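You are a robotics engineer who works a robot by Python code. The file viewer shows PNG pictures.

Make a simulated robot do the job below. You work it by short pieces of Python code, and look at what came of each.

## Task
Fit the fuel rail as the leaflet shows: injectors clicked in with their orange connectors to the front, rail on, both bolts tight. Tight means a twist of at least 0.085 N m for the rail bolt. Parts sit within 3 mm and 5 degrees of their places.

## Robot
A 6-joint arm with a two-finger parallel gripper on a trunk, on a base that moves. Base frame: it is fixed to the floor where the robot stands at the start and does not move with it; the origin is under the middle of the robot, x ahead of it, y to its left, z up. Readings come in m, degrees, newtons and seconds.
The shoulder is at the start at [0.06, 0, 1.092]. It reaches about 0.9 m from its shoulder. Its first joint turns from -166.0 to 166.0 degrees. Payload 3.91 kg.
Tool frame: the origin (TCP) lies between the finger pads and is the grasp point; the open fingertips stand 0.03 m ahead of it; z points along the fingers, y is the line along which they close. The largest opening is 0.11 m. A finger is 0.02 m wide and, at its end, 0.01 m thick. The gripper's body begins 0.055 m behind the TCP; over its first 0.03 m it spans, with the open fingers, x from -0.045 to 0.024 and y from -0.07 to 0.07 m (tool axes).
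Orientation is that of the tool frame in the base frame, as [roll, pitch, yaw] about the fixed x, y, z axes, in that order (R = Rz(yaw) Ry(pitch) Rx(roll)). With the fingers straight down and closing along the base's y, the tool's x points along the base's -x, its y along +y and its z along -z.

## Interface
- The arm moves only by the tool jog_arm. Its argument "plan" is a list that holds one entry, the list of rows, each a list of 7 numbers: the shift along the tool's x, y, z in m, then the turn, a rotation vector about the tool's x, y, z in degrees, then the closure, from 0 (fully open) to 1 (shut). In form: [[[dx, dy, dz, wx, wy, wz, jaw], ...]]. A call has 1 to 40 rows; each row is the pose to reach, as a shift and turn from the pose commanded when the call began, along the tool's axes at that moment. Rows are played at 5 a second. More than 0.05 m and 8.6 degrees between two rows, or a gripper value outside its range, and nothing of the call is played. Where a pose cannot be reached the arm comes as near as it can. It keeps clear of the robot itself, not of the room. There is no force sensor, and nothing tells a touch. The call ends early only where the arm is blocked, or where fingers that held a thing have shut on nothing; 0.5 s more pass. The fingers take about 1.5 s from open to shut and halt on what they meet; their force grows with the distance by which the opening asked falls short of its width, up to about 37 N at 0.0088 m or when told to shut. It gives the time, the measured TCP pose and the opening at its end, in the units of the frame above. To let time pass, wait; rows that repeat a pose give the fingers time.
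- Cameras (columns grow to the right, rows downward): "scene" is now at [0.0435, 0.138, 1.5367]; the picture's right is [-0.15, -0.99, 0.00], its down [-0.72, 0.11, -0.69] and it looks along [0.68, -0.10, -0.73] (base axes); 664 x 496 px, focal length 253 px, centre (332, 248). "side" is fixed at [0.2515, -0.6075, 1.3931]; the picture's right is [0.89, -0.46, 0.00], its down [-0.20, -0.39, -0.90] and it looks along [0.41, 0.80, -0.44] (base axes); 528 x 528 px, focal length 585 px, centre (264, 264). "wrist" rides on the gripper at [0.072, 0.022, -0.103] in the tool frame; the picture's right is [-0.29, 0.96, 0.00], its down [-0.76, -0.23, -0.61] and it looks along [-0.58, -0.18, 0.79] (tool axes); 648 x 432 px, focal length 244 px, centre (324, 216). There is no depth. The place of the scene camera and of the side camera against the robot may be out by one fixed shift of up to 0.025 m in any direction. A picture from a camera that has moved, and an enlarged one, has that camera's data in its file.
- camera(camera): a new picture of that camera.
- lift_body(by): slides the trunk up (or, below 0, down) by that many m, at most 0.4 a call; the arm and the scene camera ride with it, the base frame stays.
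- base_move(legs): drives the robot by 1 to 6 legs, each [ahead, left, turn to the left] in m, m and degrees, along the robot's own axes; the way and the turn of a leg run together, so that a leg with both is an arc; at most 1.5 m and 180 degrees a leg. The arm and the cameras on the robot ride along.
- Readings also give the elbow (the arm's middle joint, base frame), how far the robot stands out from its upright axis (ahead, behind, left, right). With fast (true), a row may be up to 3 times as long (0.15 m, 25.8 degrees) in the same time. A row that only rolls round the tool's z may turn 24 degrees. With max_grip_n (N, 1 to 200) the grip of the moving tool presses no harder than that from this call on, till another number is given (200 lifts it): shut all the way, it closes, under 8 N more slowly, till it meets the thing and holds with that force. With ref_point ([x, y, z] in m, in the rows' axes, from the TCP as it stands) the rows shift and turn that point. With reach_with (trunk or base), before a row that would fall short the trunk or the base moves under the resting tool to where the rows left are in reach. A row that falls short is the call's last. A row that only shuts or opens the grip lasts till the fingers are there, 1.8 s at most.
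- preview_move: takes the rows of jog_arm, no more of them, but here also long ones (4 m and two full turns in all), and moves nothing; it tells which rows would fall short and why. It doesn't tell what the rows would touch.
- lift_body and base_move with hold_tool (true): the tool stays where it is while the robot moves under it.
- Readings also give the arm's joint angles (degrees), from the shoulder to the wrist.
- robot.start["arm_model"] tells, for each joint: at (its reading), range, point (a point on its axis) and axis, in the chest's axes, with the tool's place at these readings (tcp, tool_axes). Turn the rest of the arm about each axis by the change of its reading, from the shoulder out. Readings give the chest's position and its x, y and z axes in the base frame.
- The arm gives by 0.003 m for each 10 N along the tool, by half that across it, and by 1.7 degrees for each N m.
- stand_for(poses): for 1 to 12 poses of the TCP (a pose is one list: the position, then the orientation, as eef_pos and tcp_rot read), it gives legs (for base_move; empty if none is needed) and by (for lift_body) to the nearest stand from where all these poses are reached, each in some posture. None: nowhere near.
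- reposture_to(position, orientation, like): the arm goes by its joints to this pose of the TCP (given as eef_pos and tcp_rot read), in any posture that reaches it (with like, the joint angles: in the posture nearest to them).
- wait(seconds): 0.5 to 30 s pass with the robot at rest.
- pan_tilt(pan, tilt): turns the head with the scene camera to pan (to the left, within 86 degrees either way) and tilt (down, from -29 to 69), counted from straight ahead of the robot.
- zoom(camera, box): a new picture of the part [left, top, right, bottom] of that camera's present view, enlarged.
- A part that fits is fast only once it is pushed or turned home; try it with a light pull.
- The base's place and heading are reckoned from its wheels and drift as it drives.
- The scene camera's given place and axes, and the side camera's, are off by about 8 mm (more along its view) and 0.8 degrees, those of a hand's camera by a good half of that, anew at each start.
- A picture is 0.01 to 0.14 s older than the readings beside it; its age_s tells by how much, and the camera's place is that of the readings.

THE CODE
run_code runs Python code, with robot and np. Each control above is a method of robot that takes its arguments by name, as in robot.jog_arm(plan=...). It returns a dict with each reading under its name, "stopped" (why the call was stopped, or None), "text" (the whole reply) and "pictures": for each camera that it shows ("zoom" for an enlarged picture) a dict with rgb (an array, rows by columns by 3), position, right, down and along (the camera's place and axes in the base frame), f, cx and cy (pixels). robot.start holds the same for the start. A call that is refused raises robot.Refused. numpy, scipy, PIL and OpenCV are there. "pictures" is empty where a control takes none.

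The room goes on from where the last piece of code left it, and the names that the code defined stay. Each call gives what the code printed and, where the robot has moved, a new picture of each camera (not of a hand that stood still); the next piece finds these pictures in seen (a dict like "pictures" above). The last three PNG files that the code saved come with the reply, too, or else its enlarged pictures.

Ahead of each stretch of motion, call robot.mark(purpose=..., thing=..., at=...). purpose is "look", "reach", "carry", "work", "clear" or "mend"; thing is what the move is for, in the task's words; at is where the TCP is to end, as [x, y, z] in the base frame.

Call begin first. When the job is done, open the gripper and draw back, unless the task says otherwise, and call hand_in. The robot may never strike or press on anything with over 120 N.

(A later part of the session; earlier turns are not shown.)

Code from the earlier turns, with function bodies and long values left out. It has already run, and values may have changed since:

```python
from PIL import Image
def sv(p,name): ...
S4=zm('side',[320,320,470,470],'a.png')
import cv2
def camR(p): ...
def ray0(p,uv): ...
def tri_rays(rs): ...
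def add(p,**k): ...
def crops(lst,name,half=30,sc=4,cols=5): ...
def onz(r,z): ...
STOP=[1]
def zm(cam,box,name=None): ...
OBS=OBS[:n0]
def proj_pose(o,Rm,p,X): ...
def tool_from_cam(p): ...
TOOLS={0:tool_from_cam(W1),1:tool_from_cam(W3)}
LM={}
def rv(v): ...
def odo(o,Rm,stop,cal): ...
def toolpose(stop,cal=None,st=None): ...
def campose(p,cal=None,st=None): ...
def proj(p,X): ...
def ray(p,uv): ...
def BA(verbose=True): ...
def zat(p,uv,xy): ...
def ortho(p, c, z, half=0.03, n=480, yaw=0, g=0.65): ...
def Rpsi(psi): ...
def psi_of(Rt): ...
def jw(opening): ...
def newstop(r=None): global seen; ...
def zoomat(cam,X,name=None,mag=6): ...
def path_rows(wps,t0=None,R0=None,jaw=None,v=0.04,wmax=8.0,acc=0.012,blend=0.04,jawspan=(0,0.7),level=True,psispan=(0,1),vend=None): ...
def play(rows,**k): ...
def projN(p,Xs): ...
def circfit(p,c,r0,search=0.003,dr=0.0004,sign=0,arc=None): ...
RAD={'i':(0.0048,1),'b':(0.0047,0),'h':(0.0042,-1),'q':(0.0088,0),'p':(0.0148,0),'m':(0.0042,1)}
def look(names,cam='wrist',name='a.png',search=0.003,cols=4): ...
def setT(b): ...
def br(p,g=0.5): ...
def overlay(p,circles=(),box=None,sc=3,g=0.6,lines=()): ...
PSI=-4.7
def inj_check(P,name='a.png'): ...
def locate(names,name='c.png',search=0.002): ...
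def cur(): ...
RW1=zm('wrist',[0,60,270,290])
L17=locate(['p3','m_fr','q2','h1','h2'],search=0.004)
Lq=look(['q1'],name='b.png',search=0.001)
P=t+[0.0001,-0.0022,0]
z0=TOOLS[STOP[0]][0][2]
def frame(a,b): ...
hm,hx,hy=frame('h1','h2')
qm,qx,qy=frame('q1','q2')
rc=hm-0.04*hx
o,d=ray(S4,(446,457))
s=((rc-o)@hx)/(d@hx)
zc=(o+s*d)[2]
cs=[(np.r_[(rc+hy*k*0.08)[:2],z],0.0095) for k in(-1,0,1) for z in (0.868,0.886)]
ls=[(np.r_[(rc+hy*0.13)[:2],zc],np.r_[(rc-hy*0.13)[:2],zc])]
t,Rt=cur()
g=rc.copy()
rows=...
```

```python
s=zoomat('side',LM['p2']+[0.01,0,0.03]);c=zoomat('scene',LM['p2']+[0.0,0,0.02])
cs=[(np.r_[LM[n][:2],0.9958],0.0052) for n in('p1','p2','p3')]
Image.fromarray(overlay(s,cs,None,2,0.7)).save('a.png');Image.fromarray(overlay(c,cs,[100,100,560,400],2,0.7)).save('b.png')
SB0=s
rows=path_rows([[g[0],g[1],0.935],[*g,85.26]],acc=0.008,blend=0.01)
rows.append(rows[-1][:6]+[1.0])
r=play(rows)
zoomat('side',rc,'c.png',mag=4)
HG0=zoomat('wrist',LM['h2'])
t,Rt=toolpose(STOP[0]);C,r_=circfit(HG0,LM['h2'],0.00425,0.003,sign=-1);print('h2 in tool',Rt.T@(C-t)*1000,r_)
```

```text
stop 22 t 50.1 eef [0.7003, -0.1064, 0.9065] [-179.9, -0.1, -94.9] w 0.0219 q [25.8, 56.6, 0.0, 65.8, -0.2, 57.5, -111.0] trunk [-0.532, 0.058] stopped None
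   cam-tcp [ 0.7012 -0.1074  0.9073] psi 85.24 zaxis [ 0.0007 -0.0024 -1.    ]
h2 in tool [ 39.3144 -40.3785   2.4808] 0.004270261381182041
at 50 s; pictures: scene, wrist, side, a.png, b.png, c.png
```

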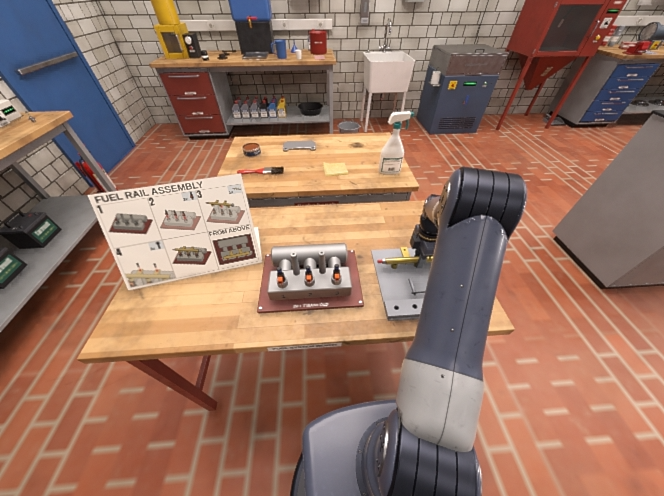

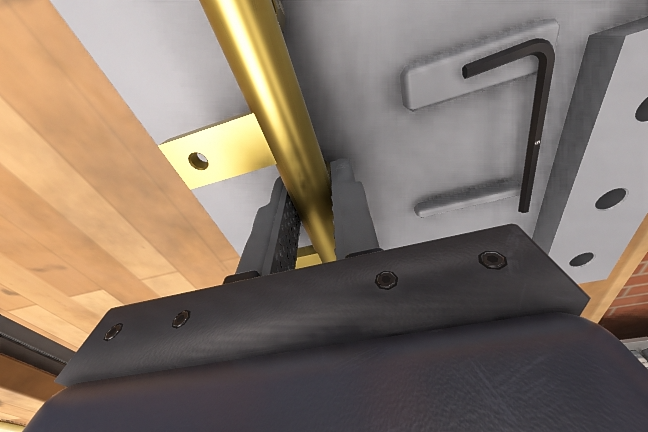

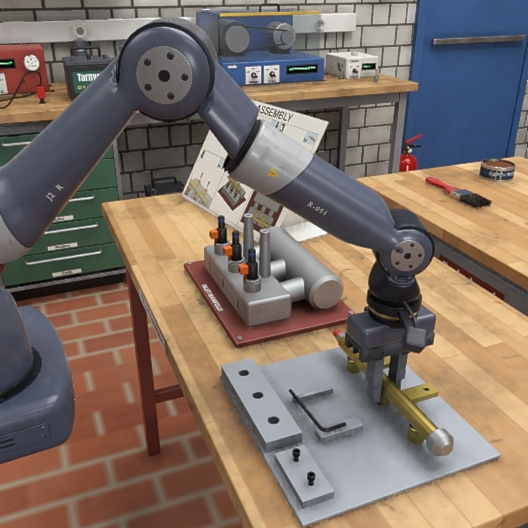

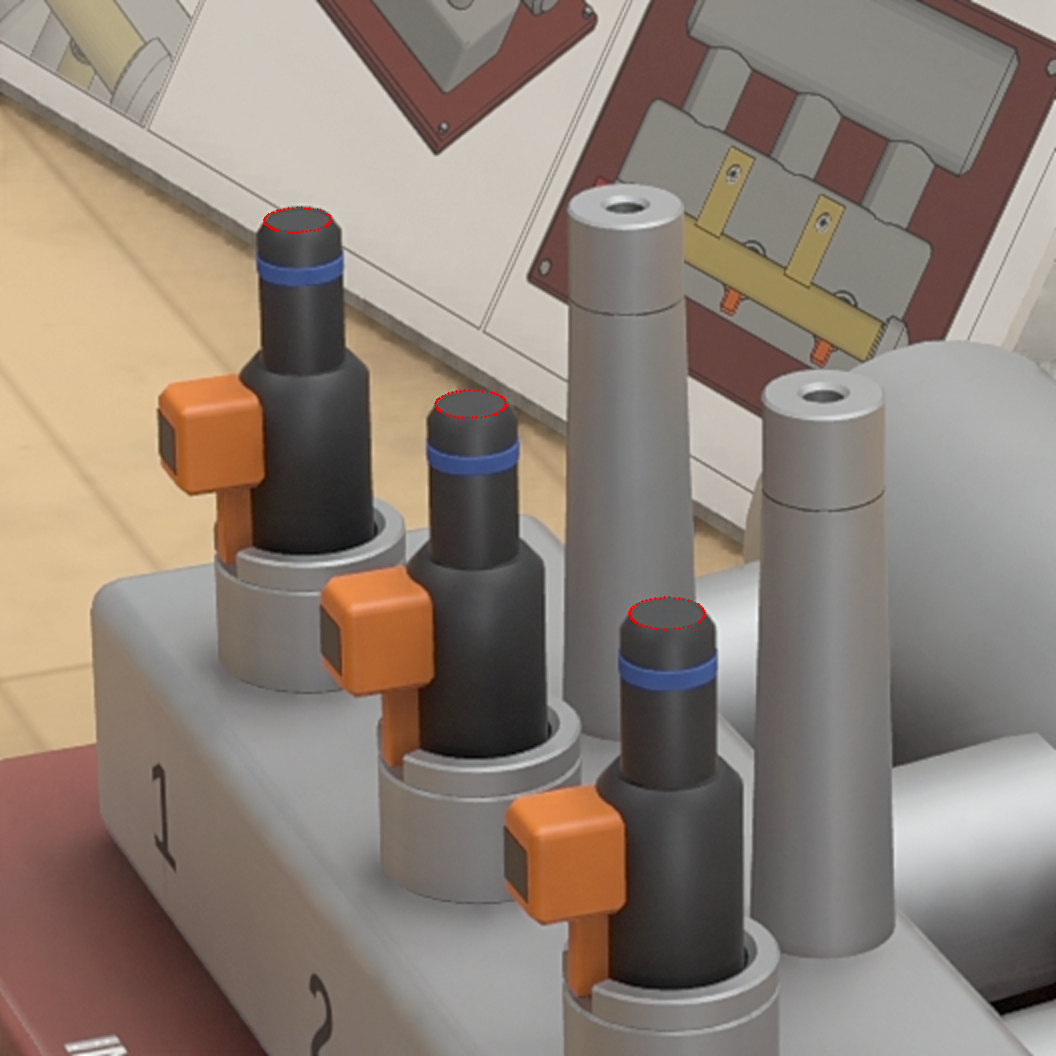

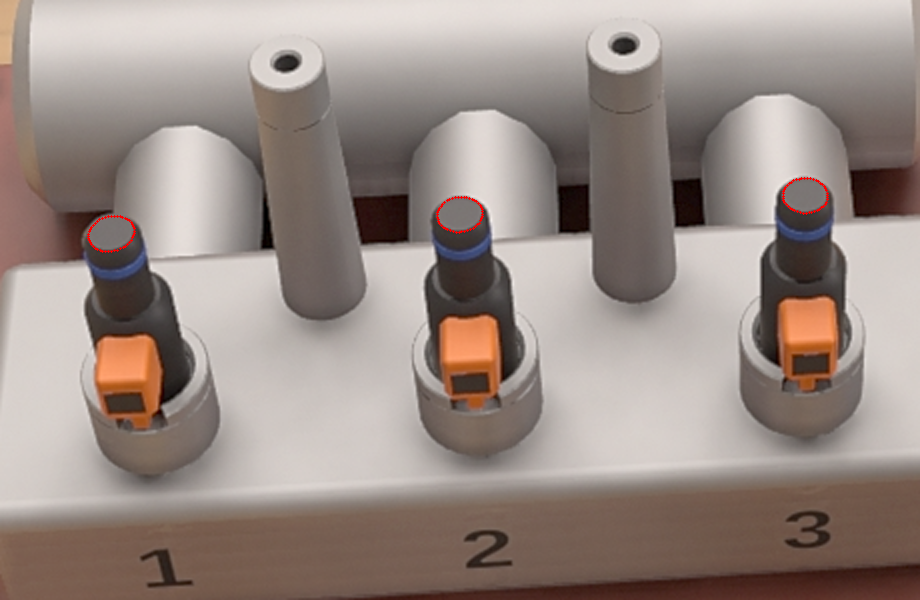

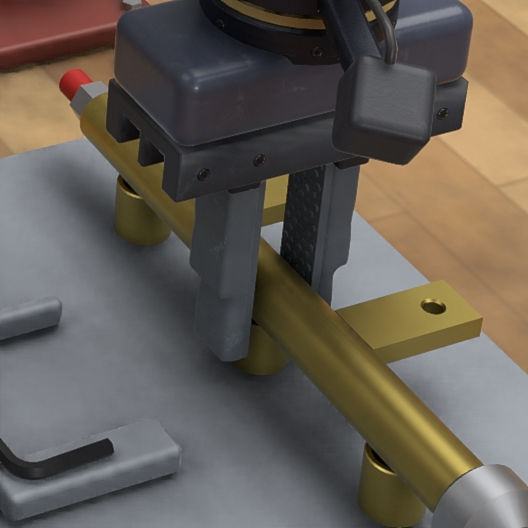

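```python
robot.mark(purpose='carry',thing='fuel rail',at=[0.6445,0.2638,1.0167])
t,Rt=cur();t=np.array([0.6998,-0.1064,0.9070]);P=LM['p2']+[0,-0.0005,0]
rows=path_rows([[t[0],t[1],0.94],[t[0]-0.025,t[1]+0.01,1.085],[P[0],P[1],1.08],[P[0],P[1],1.046,85.37]],t0=t,R0=Rt,blend=[0.015,0.06,0.04],acc=0.006,v=0.035)
r=play(rows)
HG1=zoomat('wrist',cur()[0]+cur()[1]@[0.0393,-0.0404,0.0025])
t,Rt=toolpose(STOP[0]);C,r_=circfit(HG1,t+Rt@[0.0393,-0.0404,0.0025],0.00425,0.003,sign=-1);print('h2 in tool',Rt.T@(C-t)*1000,r_)
SR=zoomat('side',LM['p2']+[0.01,-0.02,0.075],'a.png',mag=4.5)
CR=zoomat('scene',LM['p2']+[0.0,0,0.06],'b.png')
```

```text
stop 23 t 55.6 eef [0.643, 0.2645, 1.0443] [179.9, -0.1, -94.8] w 0.0219 q [-16.0, 31.9, 0.0, 82.4, -0.2, 65.8, -69.2] trunk [-0.532, 0.058] stopped None
   cam-tcp [0.6436 0.2619 1.0449] psi 85.22 zaxis [-0.0017 -0.0031 -1.    ]
h2 in tool [ 39.3216 -40.3805   2.5001] 0.004264467112729916
at 56 s; pictures: scene, wrist, side, a.png, b.png
```

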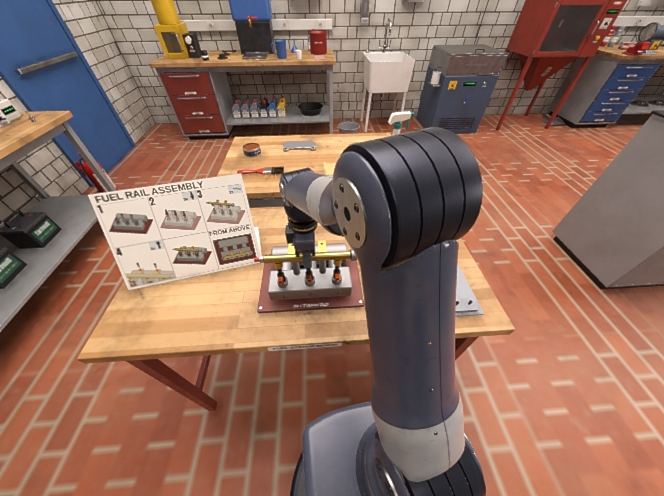

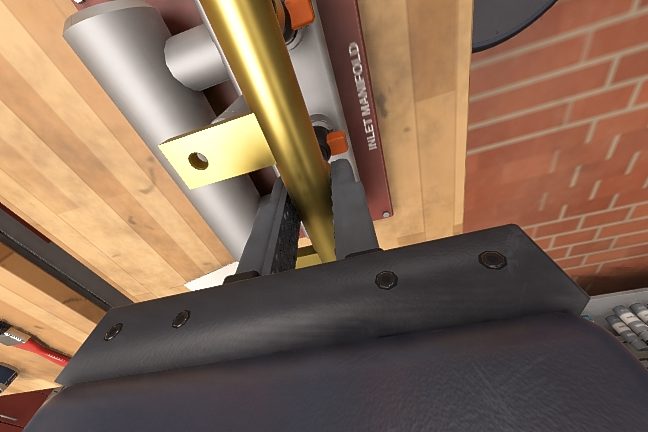

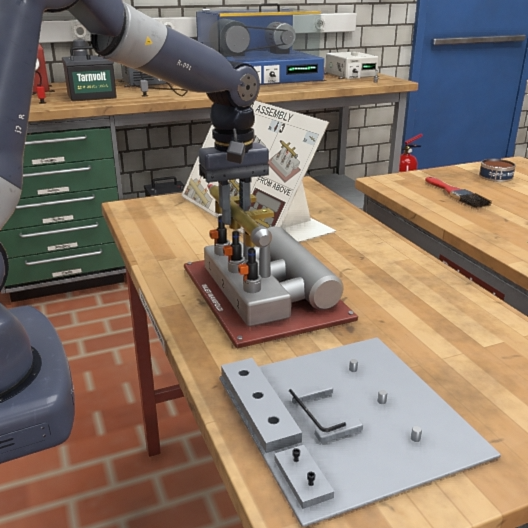

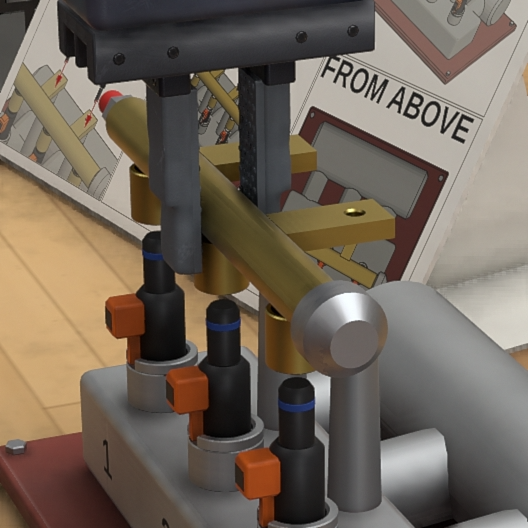

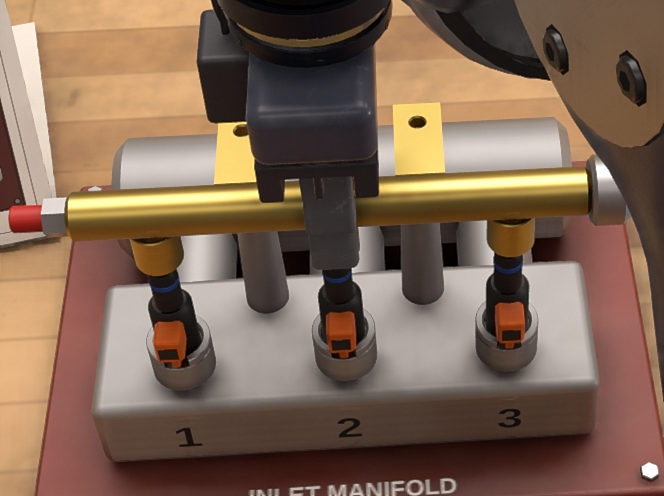

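```python
SR=zoomat('side',LM['p2']+[0.012,-0.01,0.07])
h=np.r_[LM['q2'][:2],1.0425]
Ca,ra=circfit(SR,h,0.00425,0.004,sign=-1);Cb,rb=circfit(CR,h,0.00425,0.004,sign=-1)
Cm,_=circfit(CR,LM['m_fr'],0.004,0.002,sign=1);print('scene ref',(Cm-LM['m_fr'])*1000)
X,e=tri_rays([ray(SR,proj(SR,Ca)),ray(CR,proj(CR,Cb)-proj(CR,Cm)+proj(CR,LM['m_fr']))]);print('h2',X,e,(X-LM['q2'])*1000)
L23=locate(['m_fl'],search=0.004)
t,Rt=toolpose(STOP[0]);print('h2 by wrist',(t+Rt@[0.0393,-0.0404,0.0025]-LM['q2'])*1000)
cs=[(np.r_[LM[n][:2],z],0.0104) for n in('p1','p2','p3') for z in (X[2]-0.039,)]+[(np.r_[LM[n][:2],0.9875],0.0069,(0,255,0)) for n in('p1','p2','p3')]
Image.fromarray(overlay(SR,cs,[80,100,420,480],3,0.6)).save('a.png');Image.fromarray(overlay(CR,cs,[110,200,560,330],3,0.6)).save('b.png')
```

```text
scene ref [0.1295 0.1731 0.    ]
h2 [0.6806 0.2201 1.0435] [np.float64(0.06443315257414106), np.float64(0.0644331525741864)] [-0.5304 -0.8456 36.8415]
m_fl d mm [-0.31 -1.56] r 4.46
located [0.6438 0.2626 1.0454] psi 85.20 [ 0.  0. -1.] res [0.  0.4]
h2 by wrist [-0.3936 -0.9666 36.2959]
at 56 s; pictures: c.png, a.png, b.png
```

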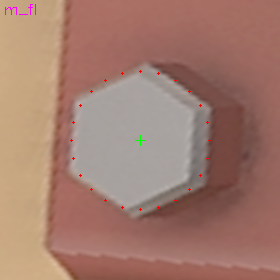

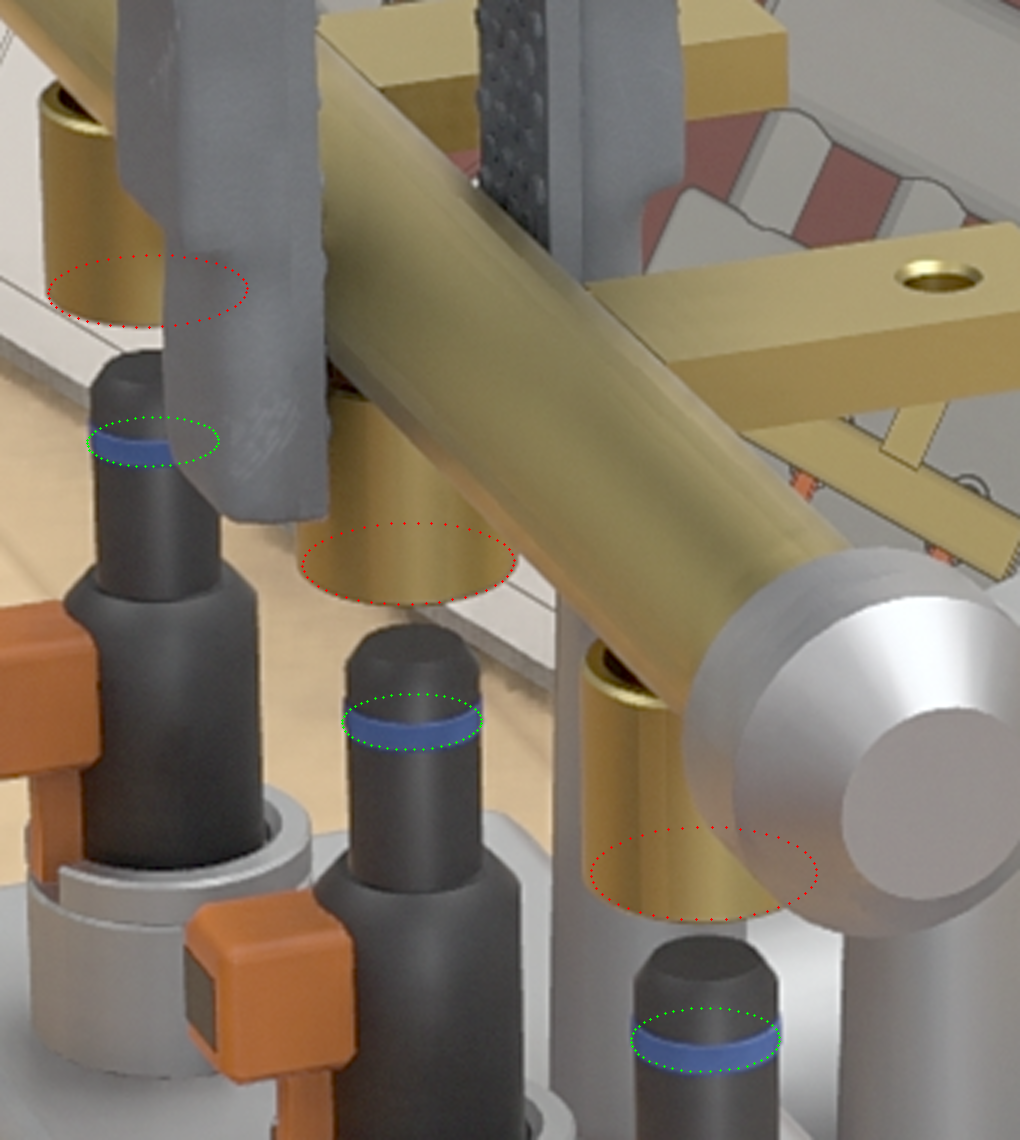

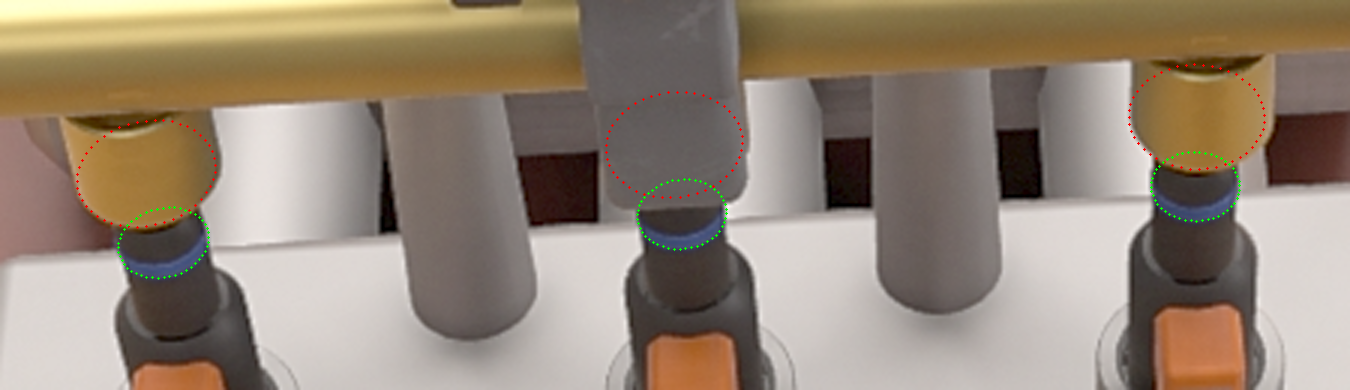

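```python
t,Rt=cur();P=t+[0.0005,0.0007,0]
rows=path_rows([[P[0],P[1],t[2]-0.005],[P[0],P[1],t[2]-0.0338,85.3]],blend=0.003,v=0.006,acc=0.003,psispan=(0,0.3))
r=play(rows)
def rail_check(zg):
    SR=zoomat('side',LM['p2']+[0.012,-0.01,0.05]);CR=zoomat('scene',LM['p2']+[0.0,0,0.05])
    h=np.r_[LM['q2'][:2],zg]
    Ca,ra=circfit(SR,h,0.00425,0.004,sign=-1);Cb,rb=circfit(CR,h,0.00425,0.004,sign=-1)
    X,e=tri_rays([ray(SR,proj(SR,Ca)),ray(CR,proj(CR,Cb))]);print('h2',X,e,(X-LM['q2'])*1000)
    Image.fromarray(overlay(SR,[],None,2,0.65)).save('a.png');sv(CR,'b.png')
    HG=zoomat('wrist',h,'c.png')
    return SR,CR,HG
rail_check(TOOLS[STOP[0]][0][2]-0.0018);
```

```text
stop 24 t 57.3 eef [0.6444, 0.2646, 1.0164] [-179.8, -0.3, -94.8] w 0.0219 q [-16.1, 34.5, 0.0, 84.1, -0.3, 61.3, -69.1] trunk [-0.532, 0.058] stopped None
   cam-tcp [0.6446 0.2623 1.0154] psi 85.31 zaxis [ 0.0014 -0.0045 -1.    ]
h2 [0.6815 0.221  1.015 ] [np.float64(0.07367931397360662), np.float64(0.07367931397340388)] [0.3539 0.0584 8.3103]
at 57 s; pictures: scene, wrist, side, a.png, b.png, c.png
```

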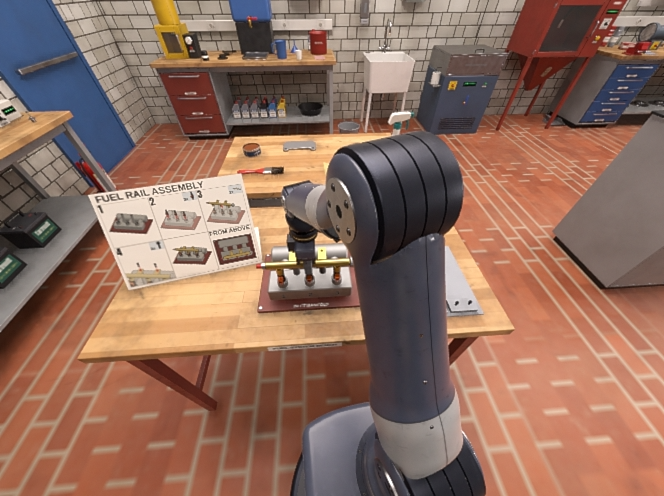

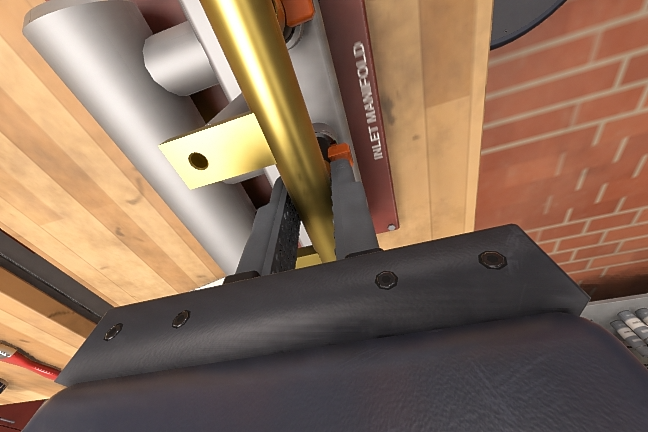

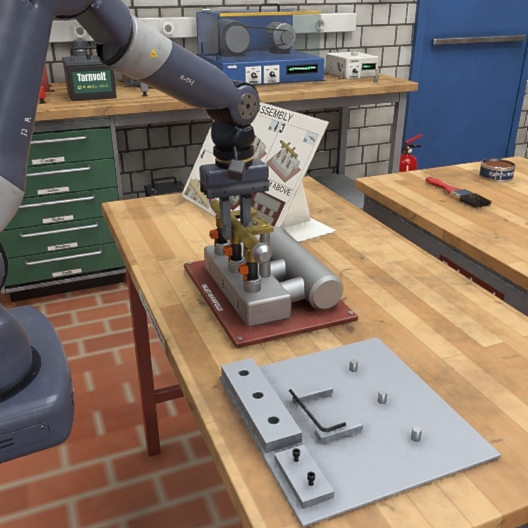

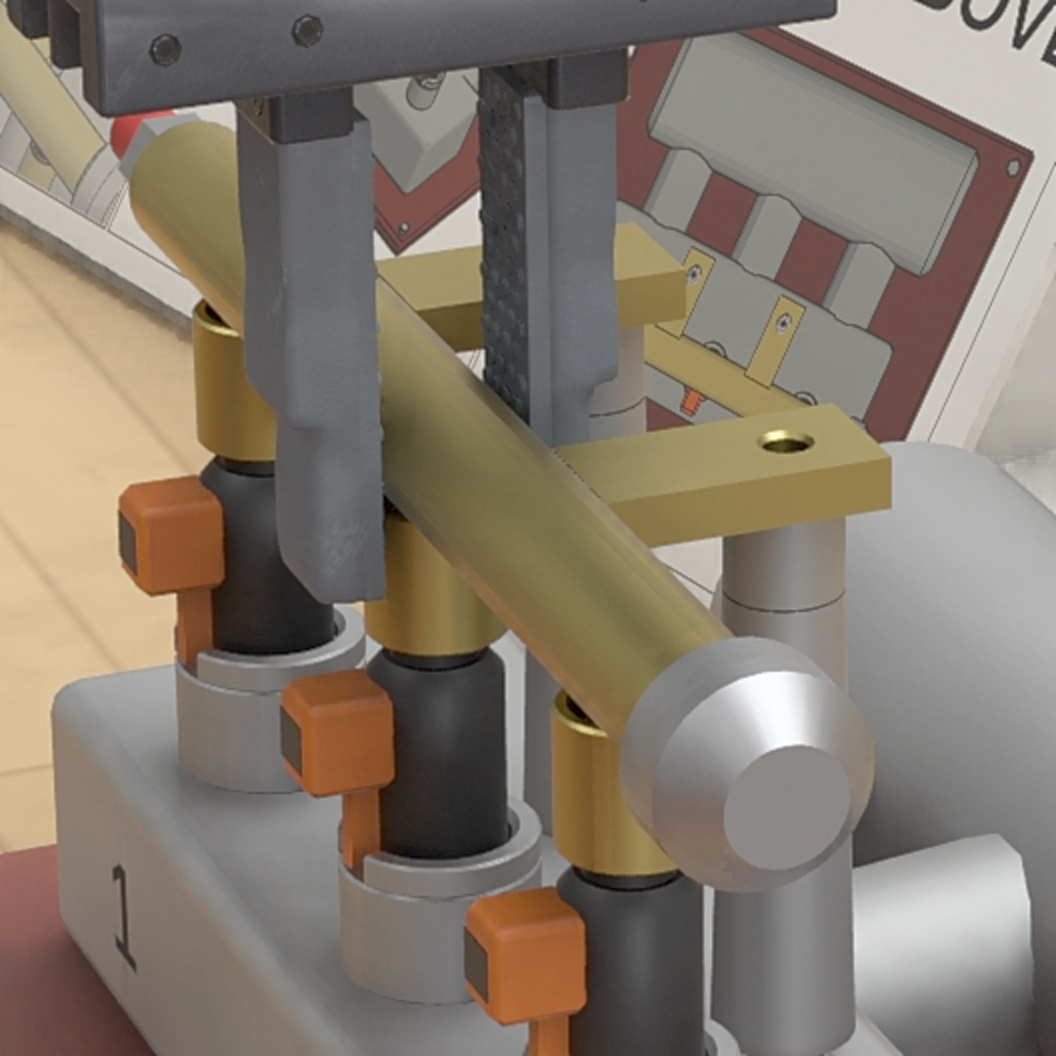

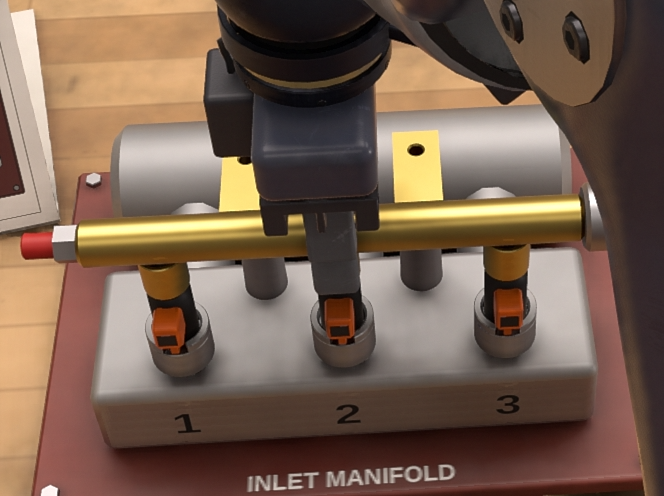

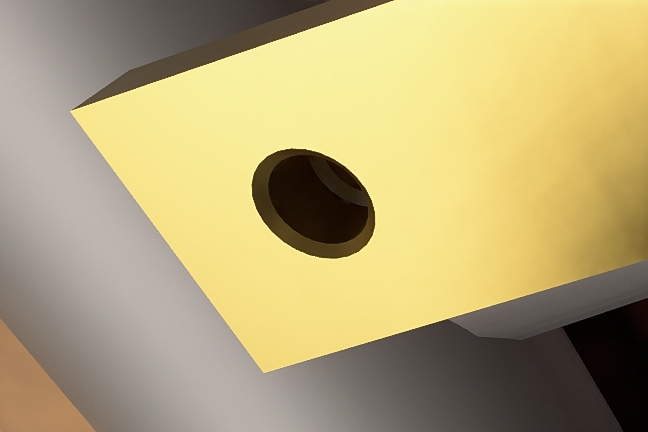

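```python
robot.mark(purpose='work',thing='fuel rail',at=[0.6445,0.2635,1.0167])
z0=TOOLS[STOP[0]][0][2]
r=play([[0,0,d,0,0,0,1.0] for d in (0.0015,0.003,0.003,0.0,-0.004,-0.0072)])
print('rise',TOOLS[STOP[0]][0][2]-z0)
rail_check(1.015);
```

```text
stop 25 t 58.9 eef [0.6446, 0.2645, 1.0194] [179.9, -0.2, -94.8] w 0.0219 q [-16.0, 34.2, 0.0, 84.0, -0.2, 61.9, -69.1] trunk [-0.532, 0.058] stopped None
   cam-tcp [0.6443 0.2634 1.0193] psi 85.24 zaxis [-0.0005 -0.0029 -1.    ]
rise 0.0038618121319589083
h2 [0.681  0.2209 1.0171] [np.float64(0.0627109289124887), np.float64(0.06271092891241772)] [-0.1471 -0.0994 10.4311]
at 59 s; pictures: scene, wrist, side, a.png, b.png, c.png
```

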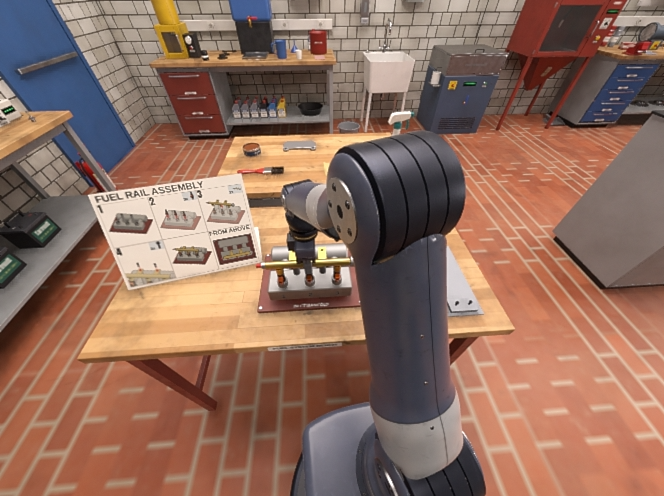

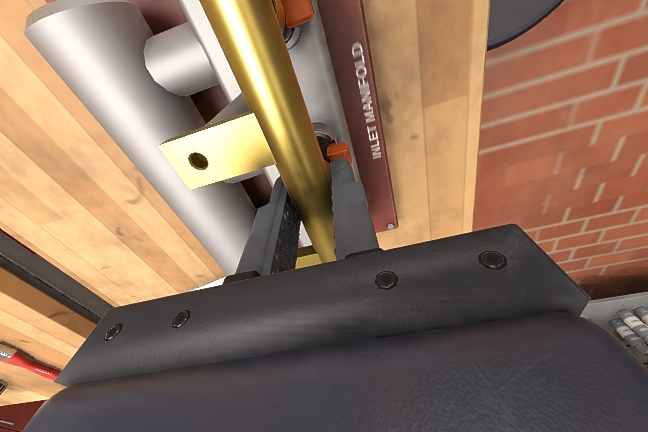

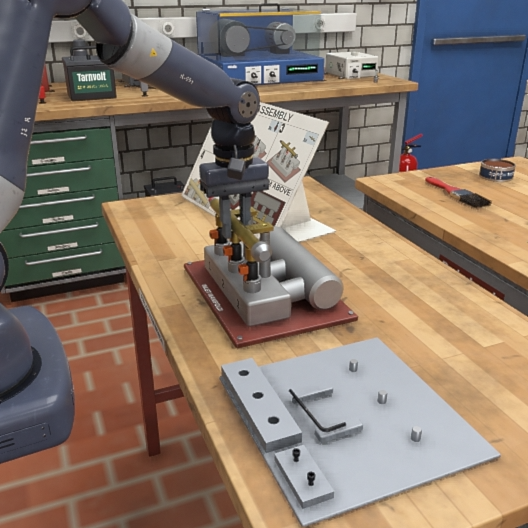

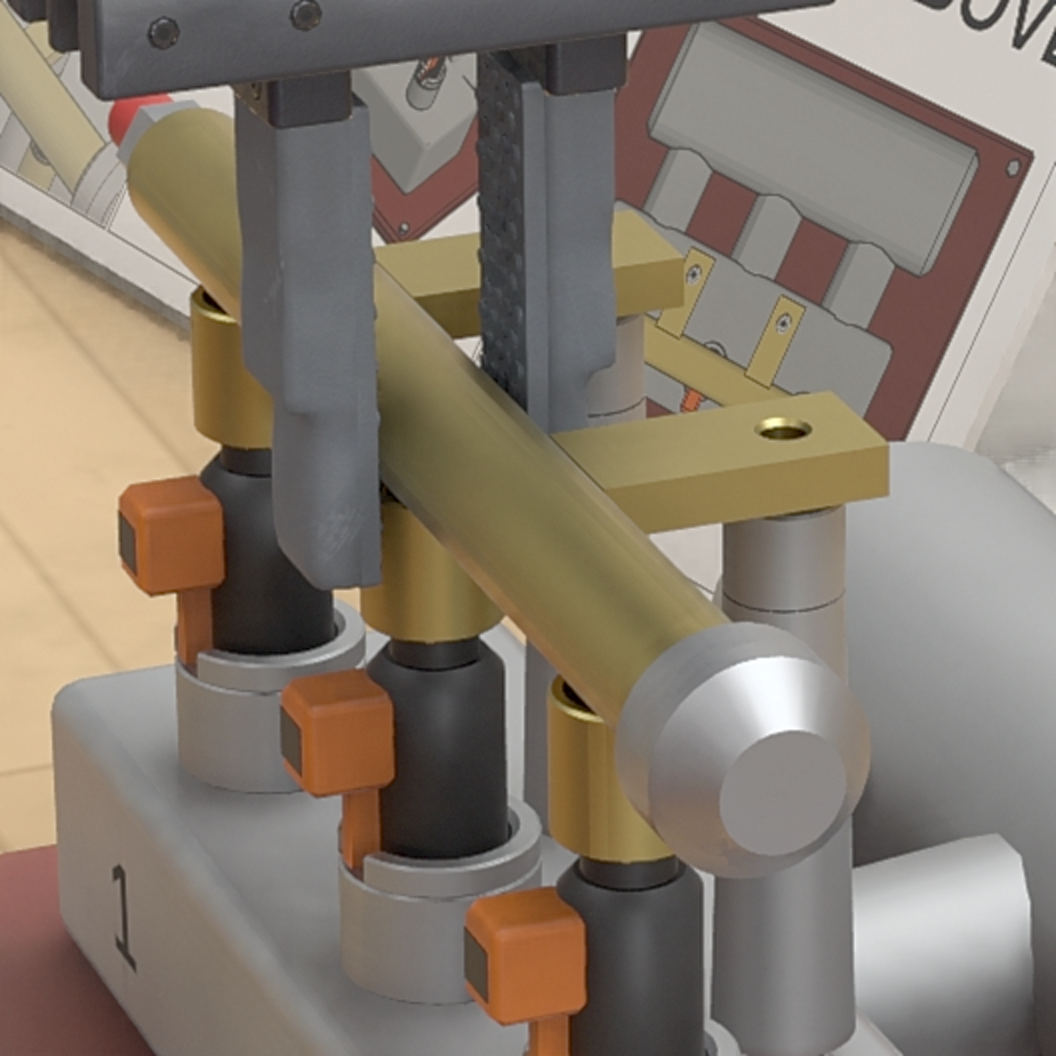

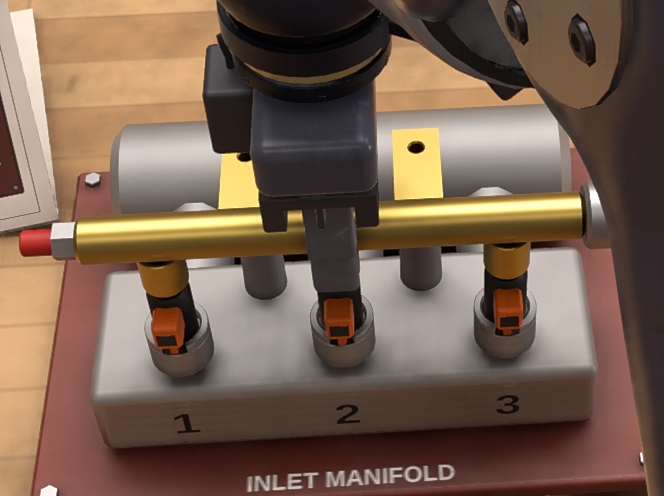

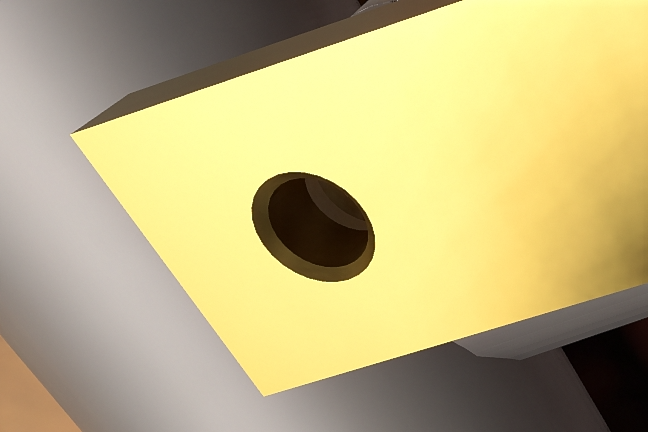

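```python
SR,CR,HG=rail_check(1.017)
t,Rt=toolpose(STOP[0]);h=t+Rt@[0.0393,-0.0404,0.0025]
HG=zoomat('wrist',h)
im=br(HG,0.45);Image.fromarray(cv2.resize(im,None,fx=2,fy=2,interpolation=cv2.INTER_CUBIC)).save('a.png')
cs=[(h,0.00425)]+[(h-[0,0,0.0104],0.0039,(0,255,0)),(h-[0,0,0.008],0.0033,(0,255,255))]
Image.fromarray(overlay(HG,cs,[230,130,420,300],5,0.4)).save('b.png')
Image.fromarray(overlay(SR,[(LM['q2'],0.0085)],[300,170,470,310],6,0.6)).save('c.png')
c=onz(ray(SR,(443.5,222)),1.0171);print(c,(c-LM['q2'])@qx,(c-LM['q2'])@qy,zat(SR,(443.5,247.5),c))
```

```text
h2 [0.681  0.2209 1.0171] [np.float64(0.0675986963078056), np.float64(0.06759869630784764)] [-0.1411 -0.0938 10.4327]
[0.6915 0.2086 1.0171] 0.011351706035557487 -0.011475417470920091 (np.float64(1.0091681467931264), np.float64(6.32958964065399e-05))
at 59 s; pictures: a.png, b.png, c.png
```

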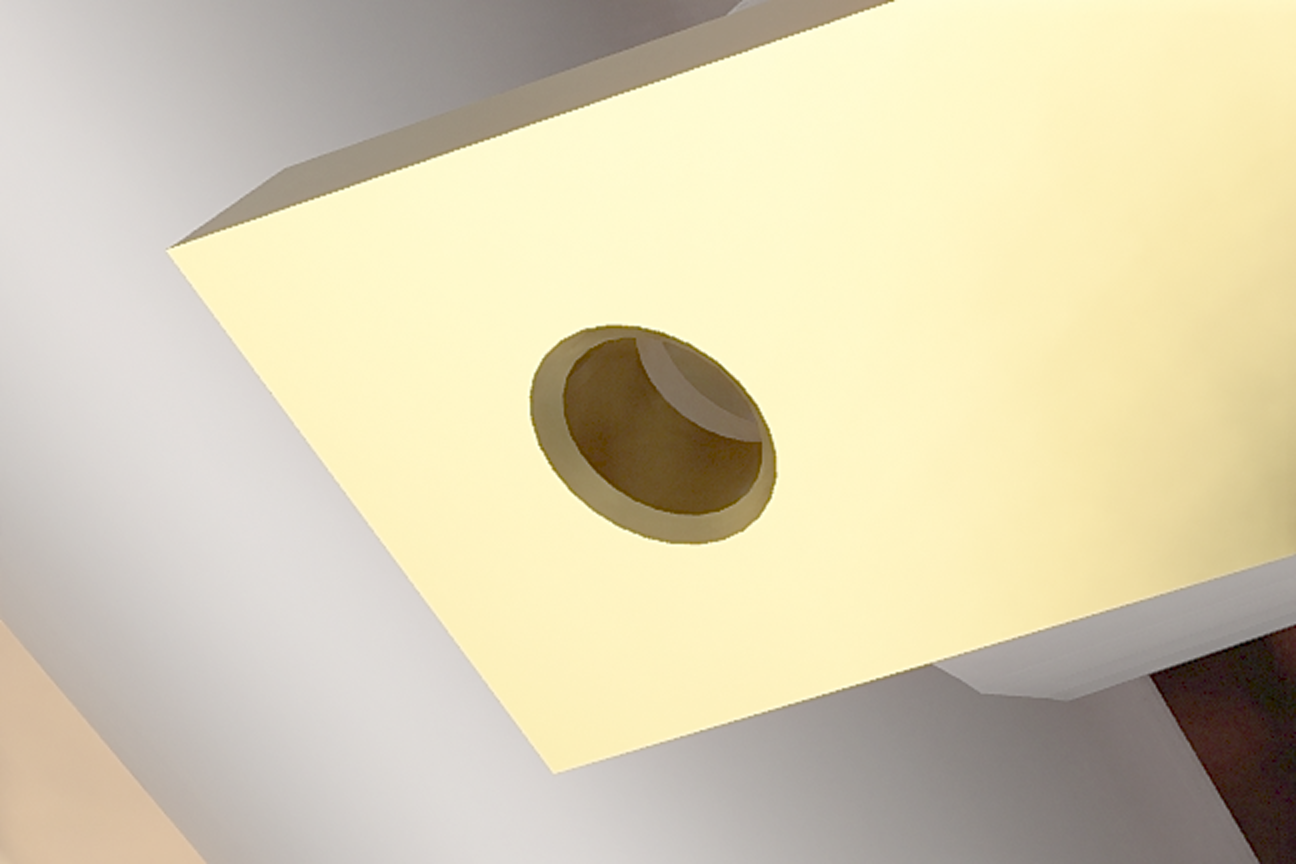

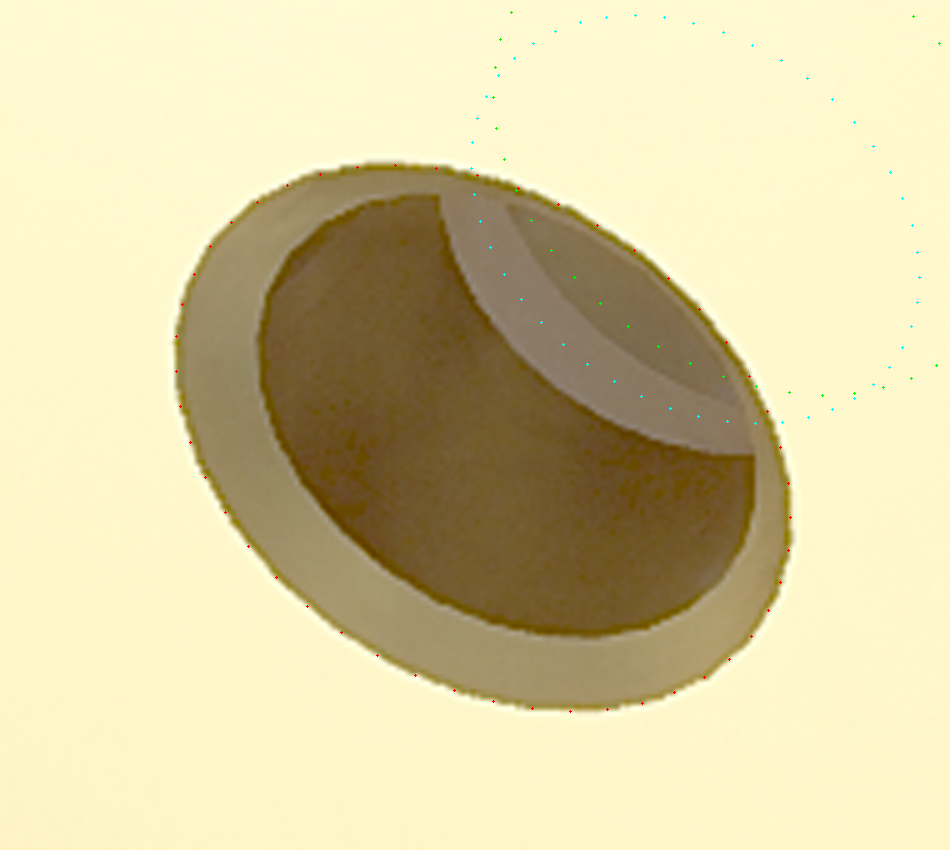

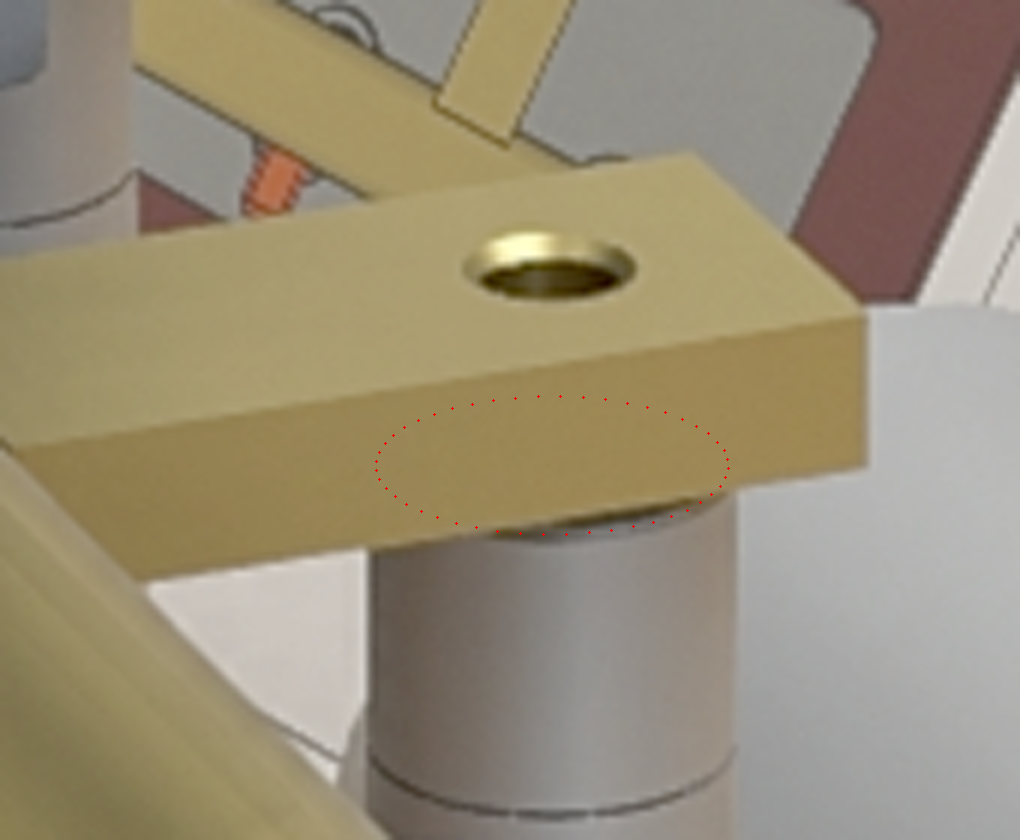

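```python
robot.mark(purpose='work',thing='fuel rail',at=[0.6445,0.2635,1.0167])
r=play([[0,0,d,0,0,0,1.0] for d in (-0.003,-0.008,-0.010,-0.007,-0.002,0.003,0.008,0.012,0.014)])
rail_check(1.015);
r=play([[0,0,-d,0,0,0,1.0] for d in (0.004,0.009,0.0128)])
rail_check(1.015);
```

```text
stop 26 t 60.8 eef [0.6454, 0.264, 1.0142] [-179.6, -0.3, -94.6] w 0.0219 q [-16.1, 34.6, 0.0, 84.1, -0.4, 61.1, -69.0] trunk [-0.532, 0.058] stopped None
   cam-tcp [0.6459 0.263  1.0155] psi 85.29 zaxis [ 0.0071 -0.0032 -1.    ]
h2 [0.6813 0.2212 1.015 ] [np.float64(0.0574744771369455), np.float64(0.05747447713686292)] [0.1229 0.2252 8.3707]
stop 27 t 61.8 eef [0.6442, 0.2647, 1.0175] [180.0, -0.2, -94.7] w 0.0219 q [-16.0, 34.4, 0.0, 83.9, -0.2, 61.9, -69.2] trunk [-0.532, 0.058] stopped None
   cam-tcp [0.6455 0.2612 1.0173] psi 85.26 zaxis [-0.0031 -0.0035 -1.    ]
h2 [0.6816 0.221  1.0161] [np.float64(0.09594933861731311), np.float64(0.095949338617505)] [0.4892 0.0418 9.4067]
at 62 s; pictures: scene, wrist, side, a.png, b.png, c.png
```

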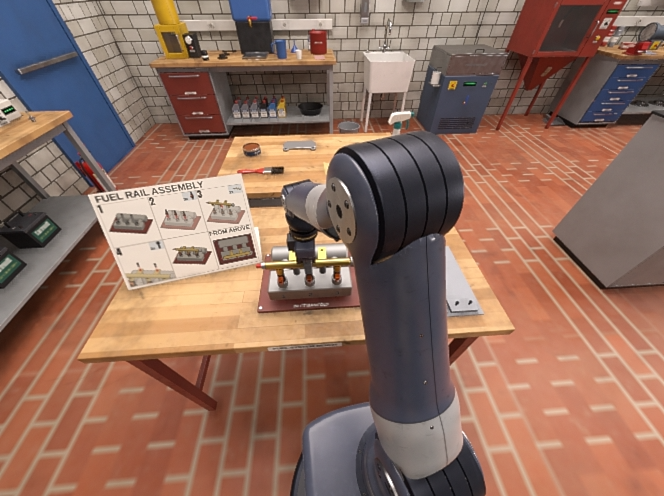

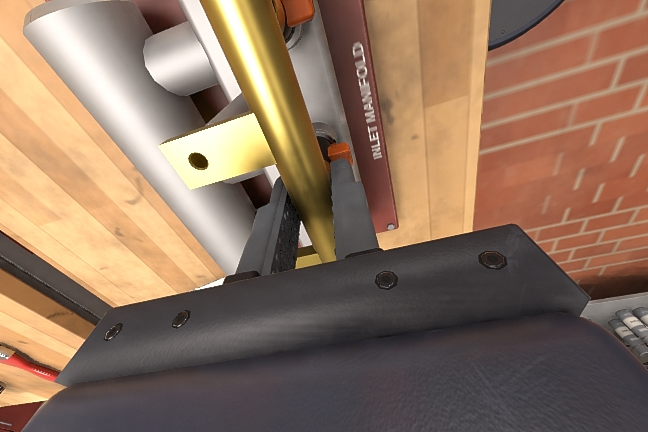

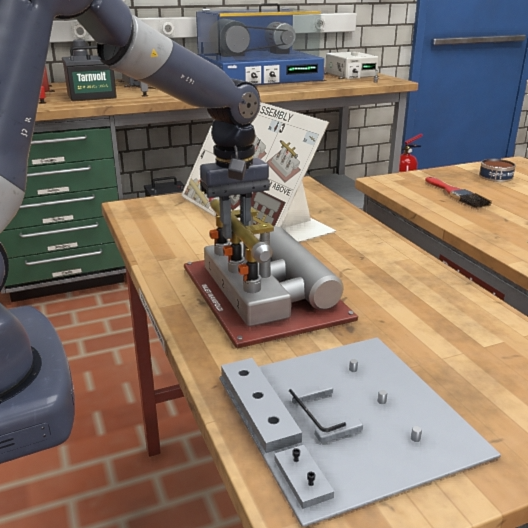

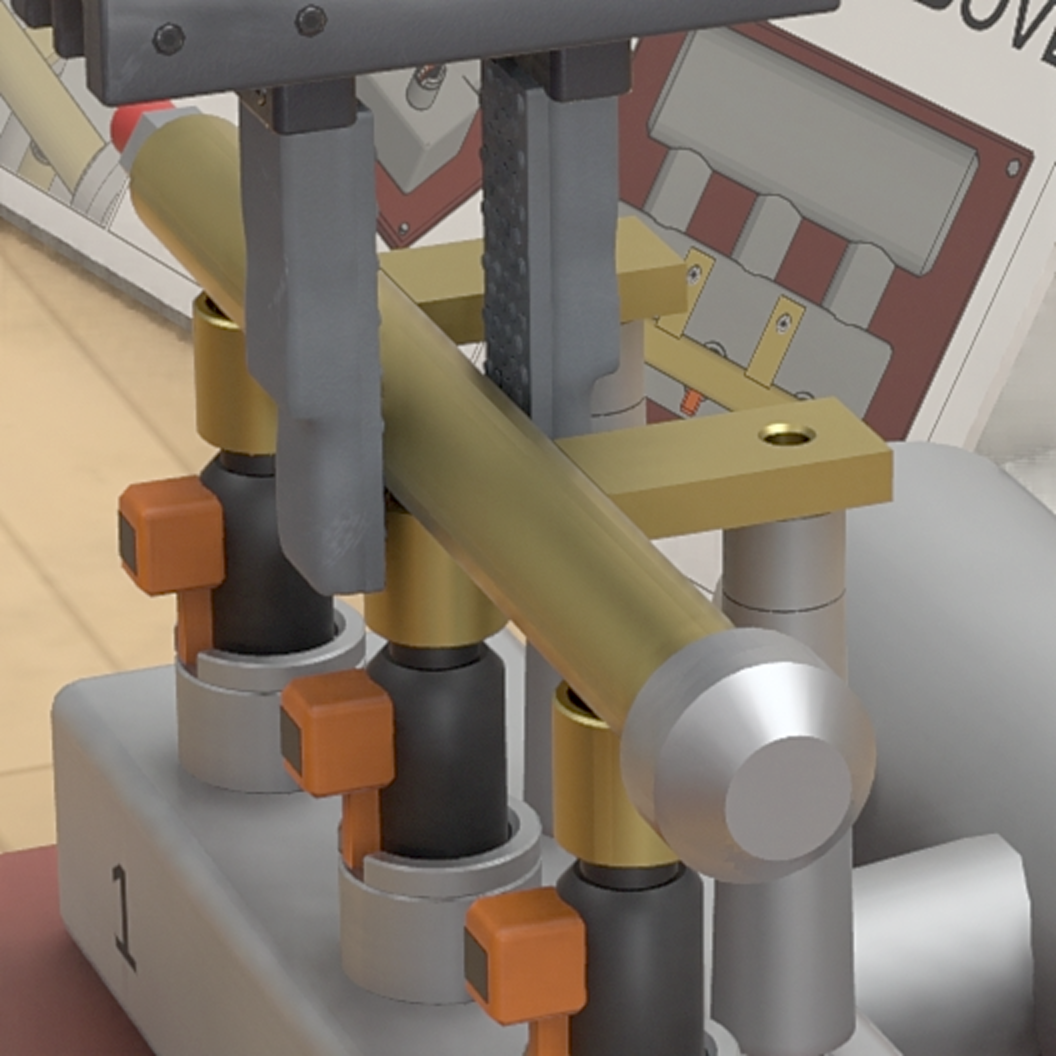

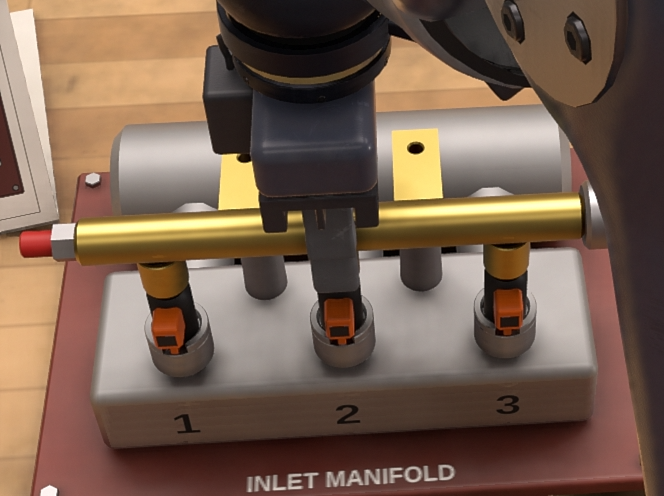

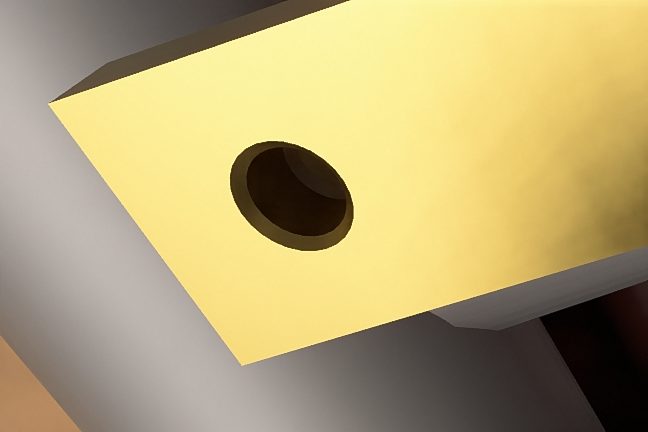

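```python
robot.mark(purpose='carry',thing='fuel rail',at=[0.6445,0.2635,1.0167])
r=play([[0,0.0004,0.0005,0,0,0,1.0],[0,0.0005,0.0019,0,0,0,1.0]])
rail_check(1.015);
```

```text
stop 28 t 62.6 eef [0.645, 0.2647, 1.0175] [-179.9, -0.1, -94.8] w 0.0219 q [-16.0, 34.4, 0.0, 84.2, -0.2, 61.5, -69.1] trunk [-0.532, 0.058] stopped None
   cam-tcp [0.6437 0.2629 1.0172] psi 85.26 zaxis [-0.0007 -0.0035 -1.    ]
h2 [0.6811 0.2207 1.015 ] [np.float64(0.04816545108664827), np.float64(0.048165451086961616)] [-0.0224 -0.2688  8.396 ]
at 63 s; pictures: scene, wrist, side, a.png, b.png, c.png
```

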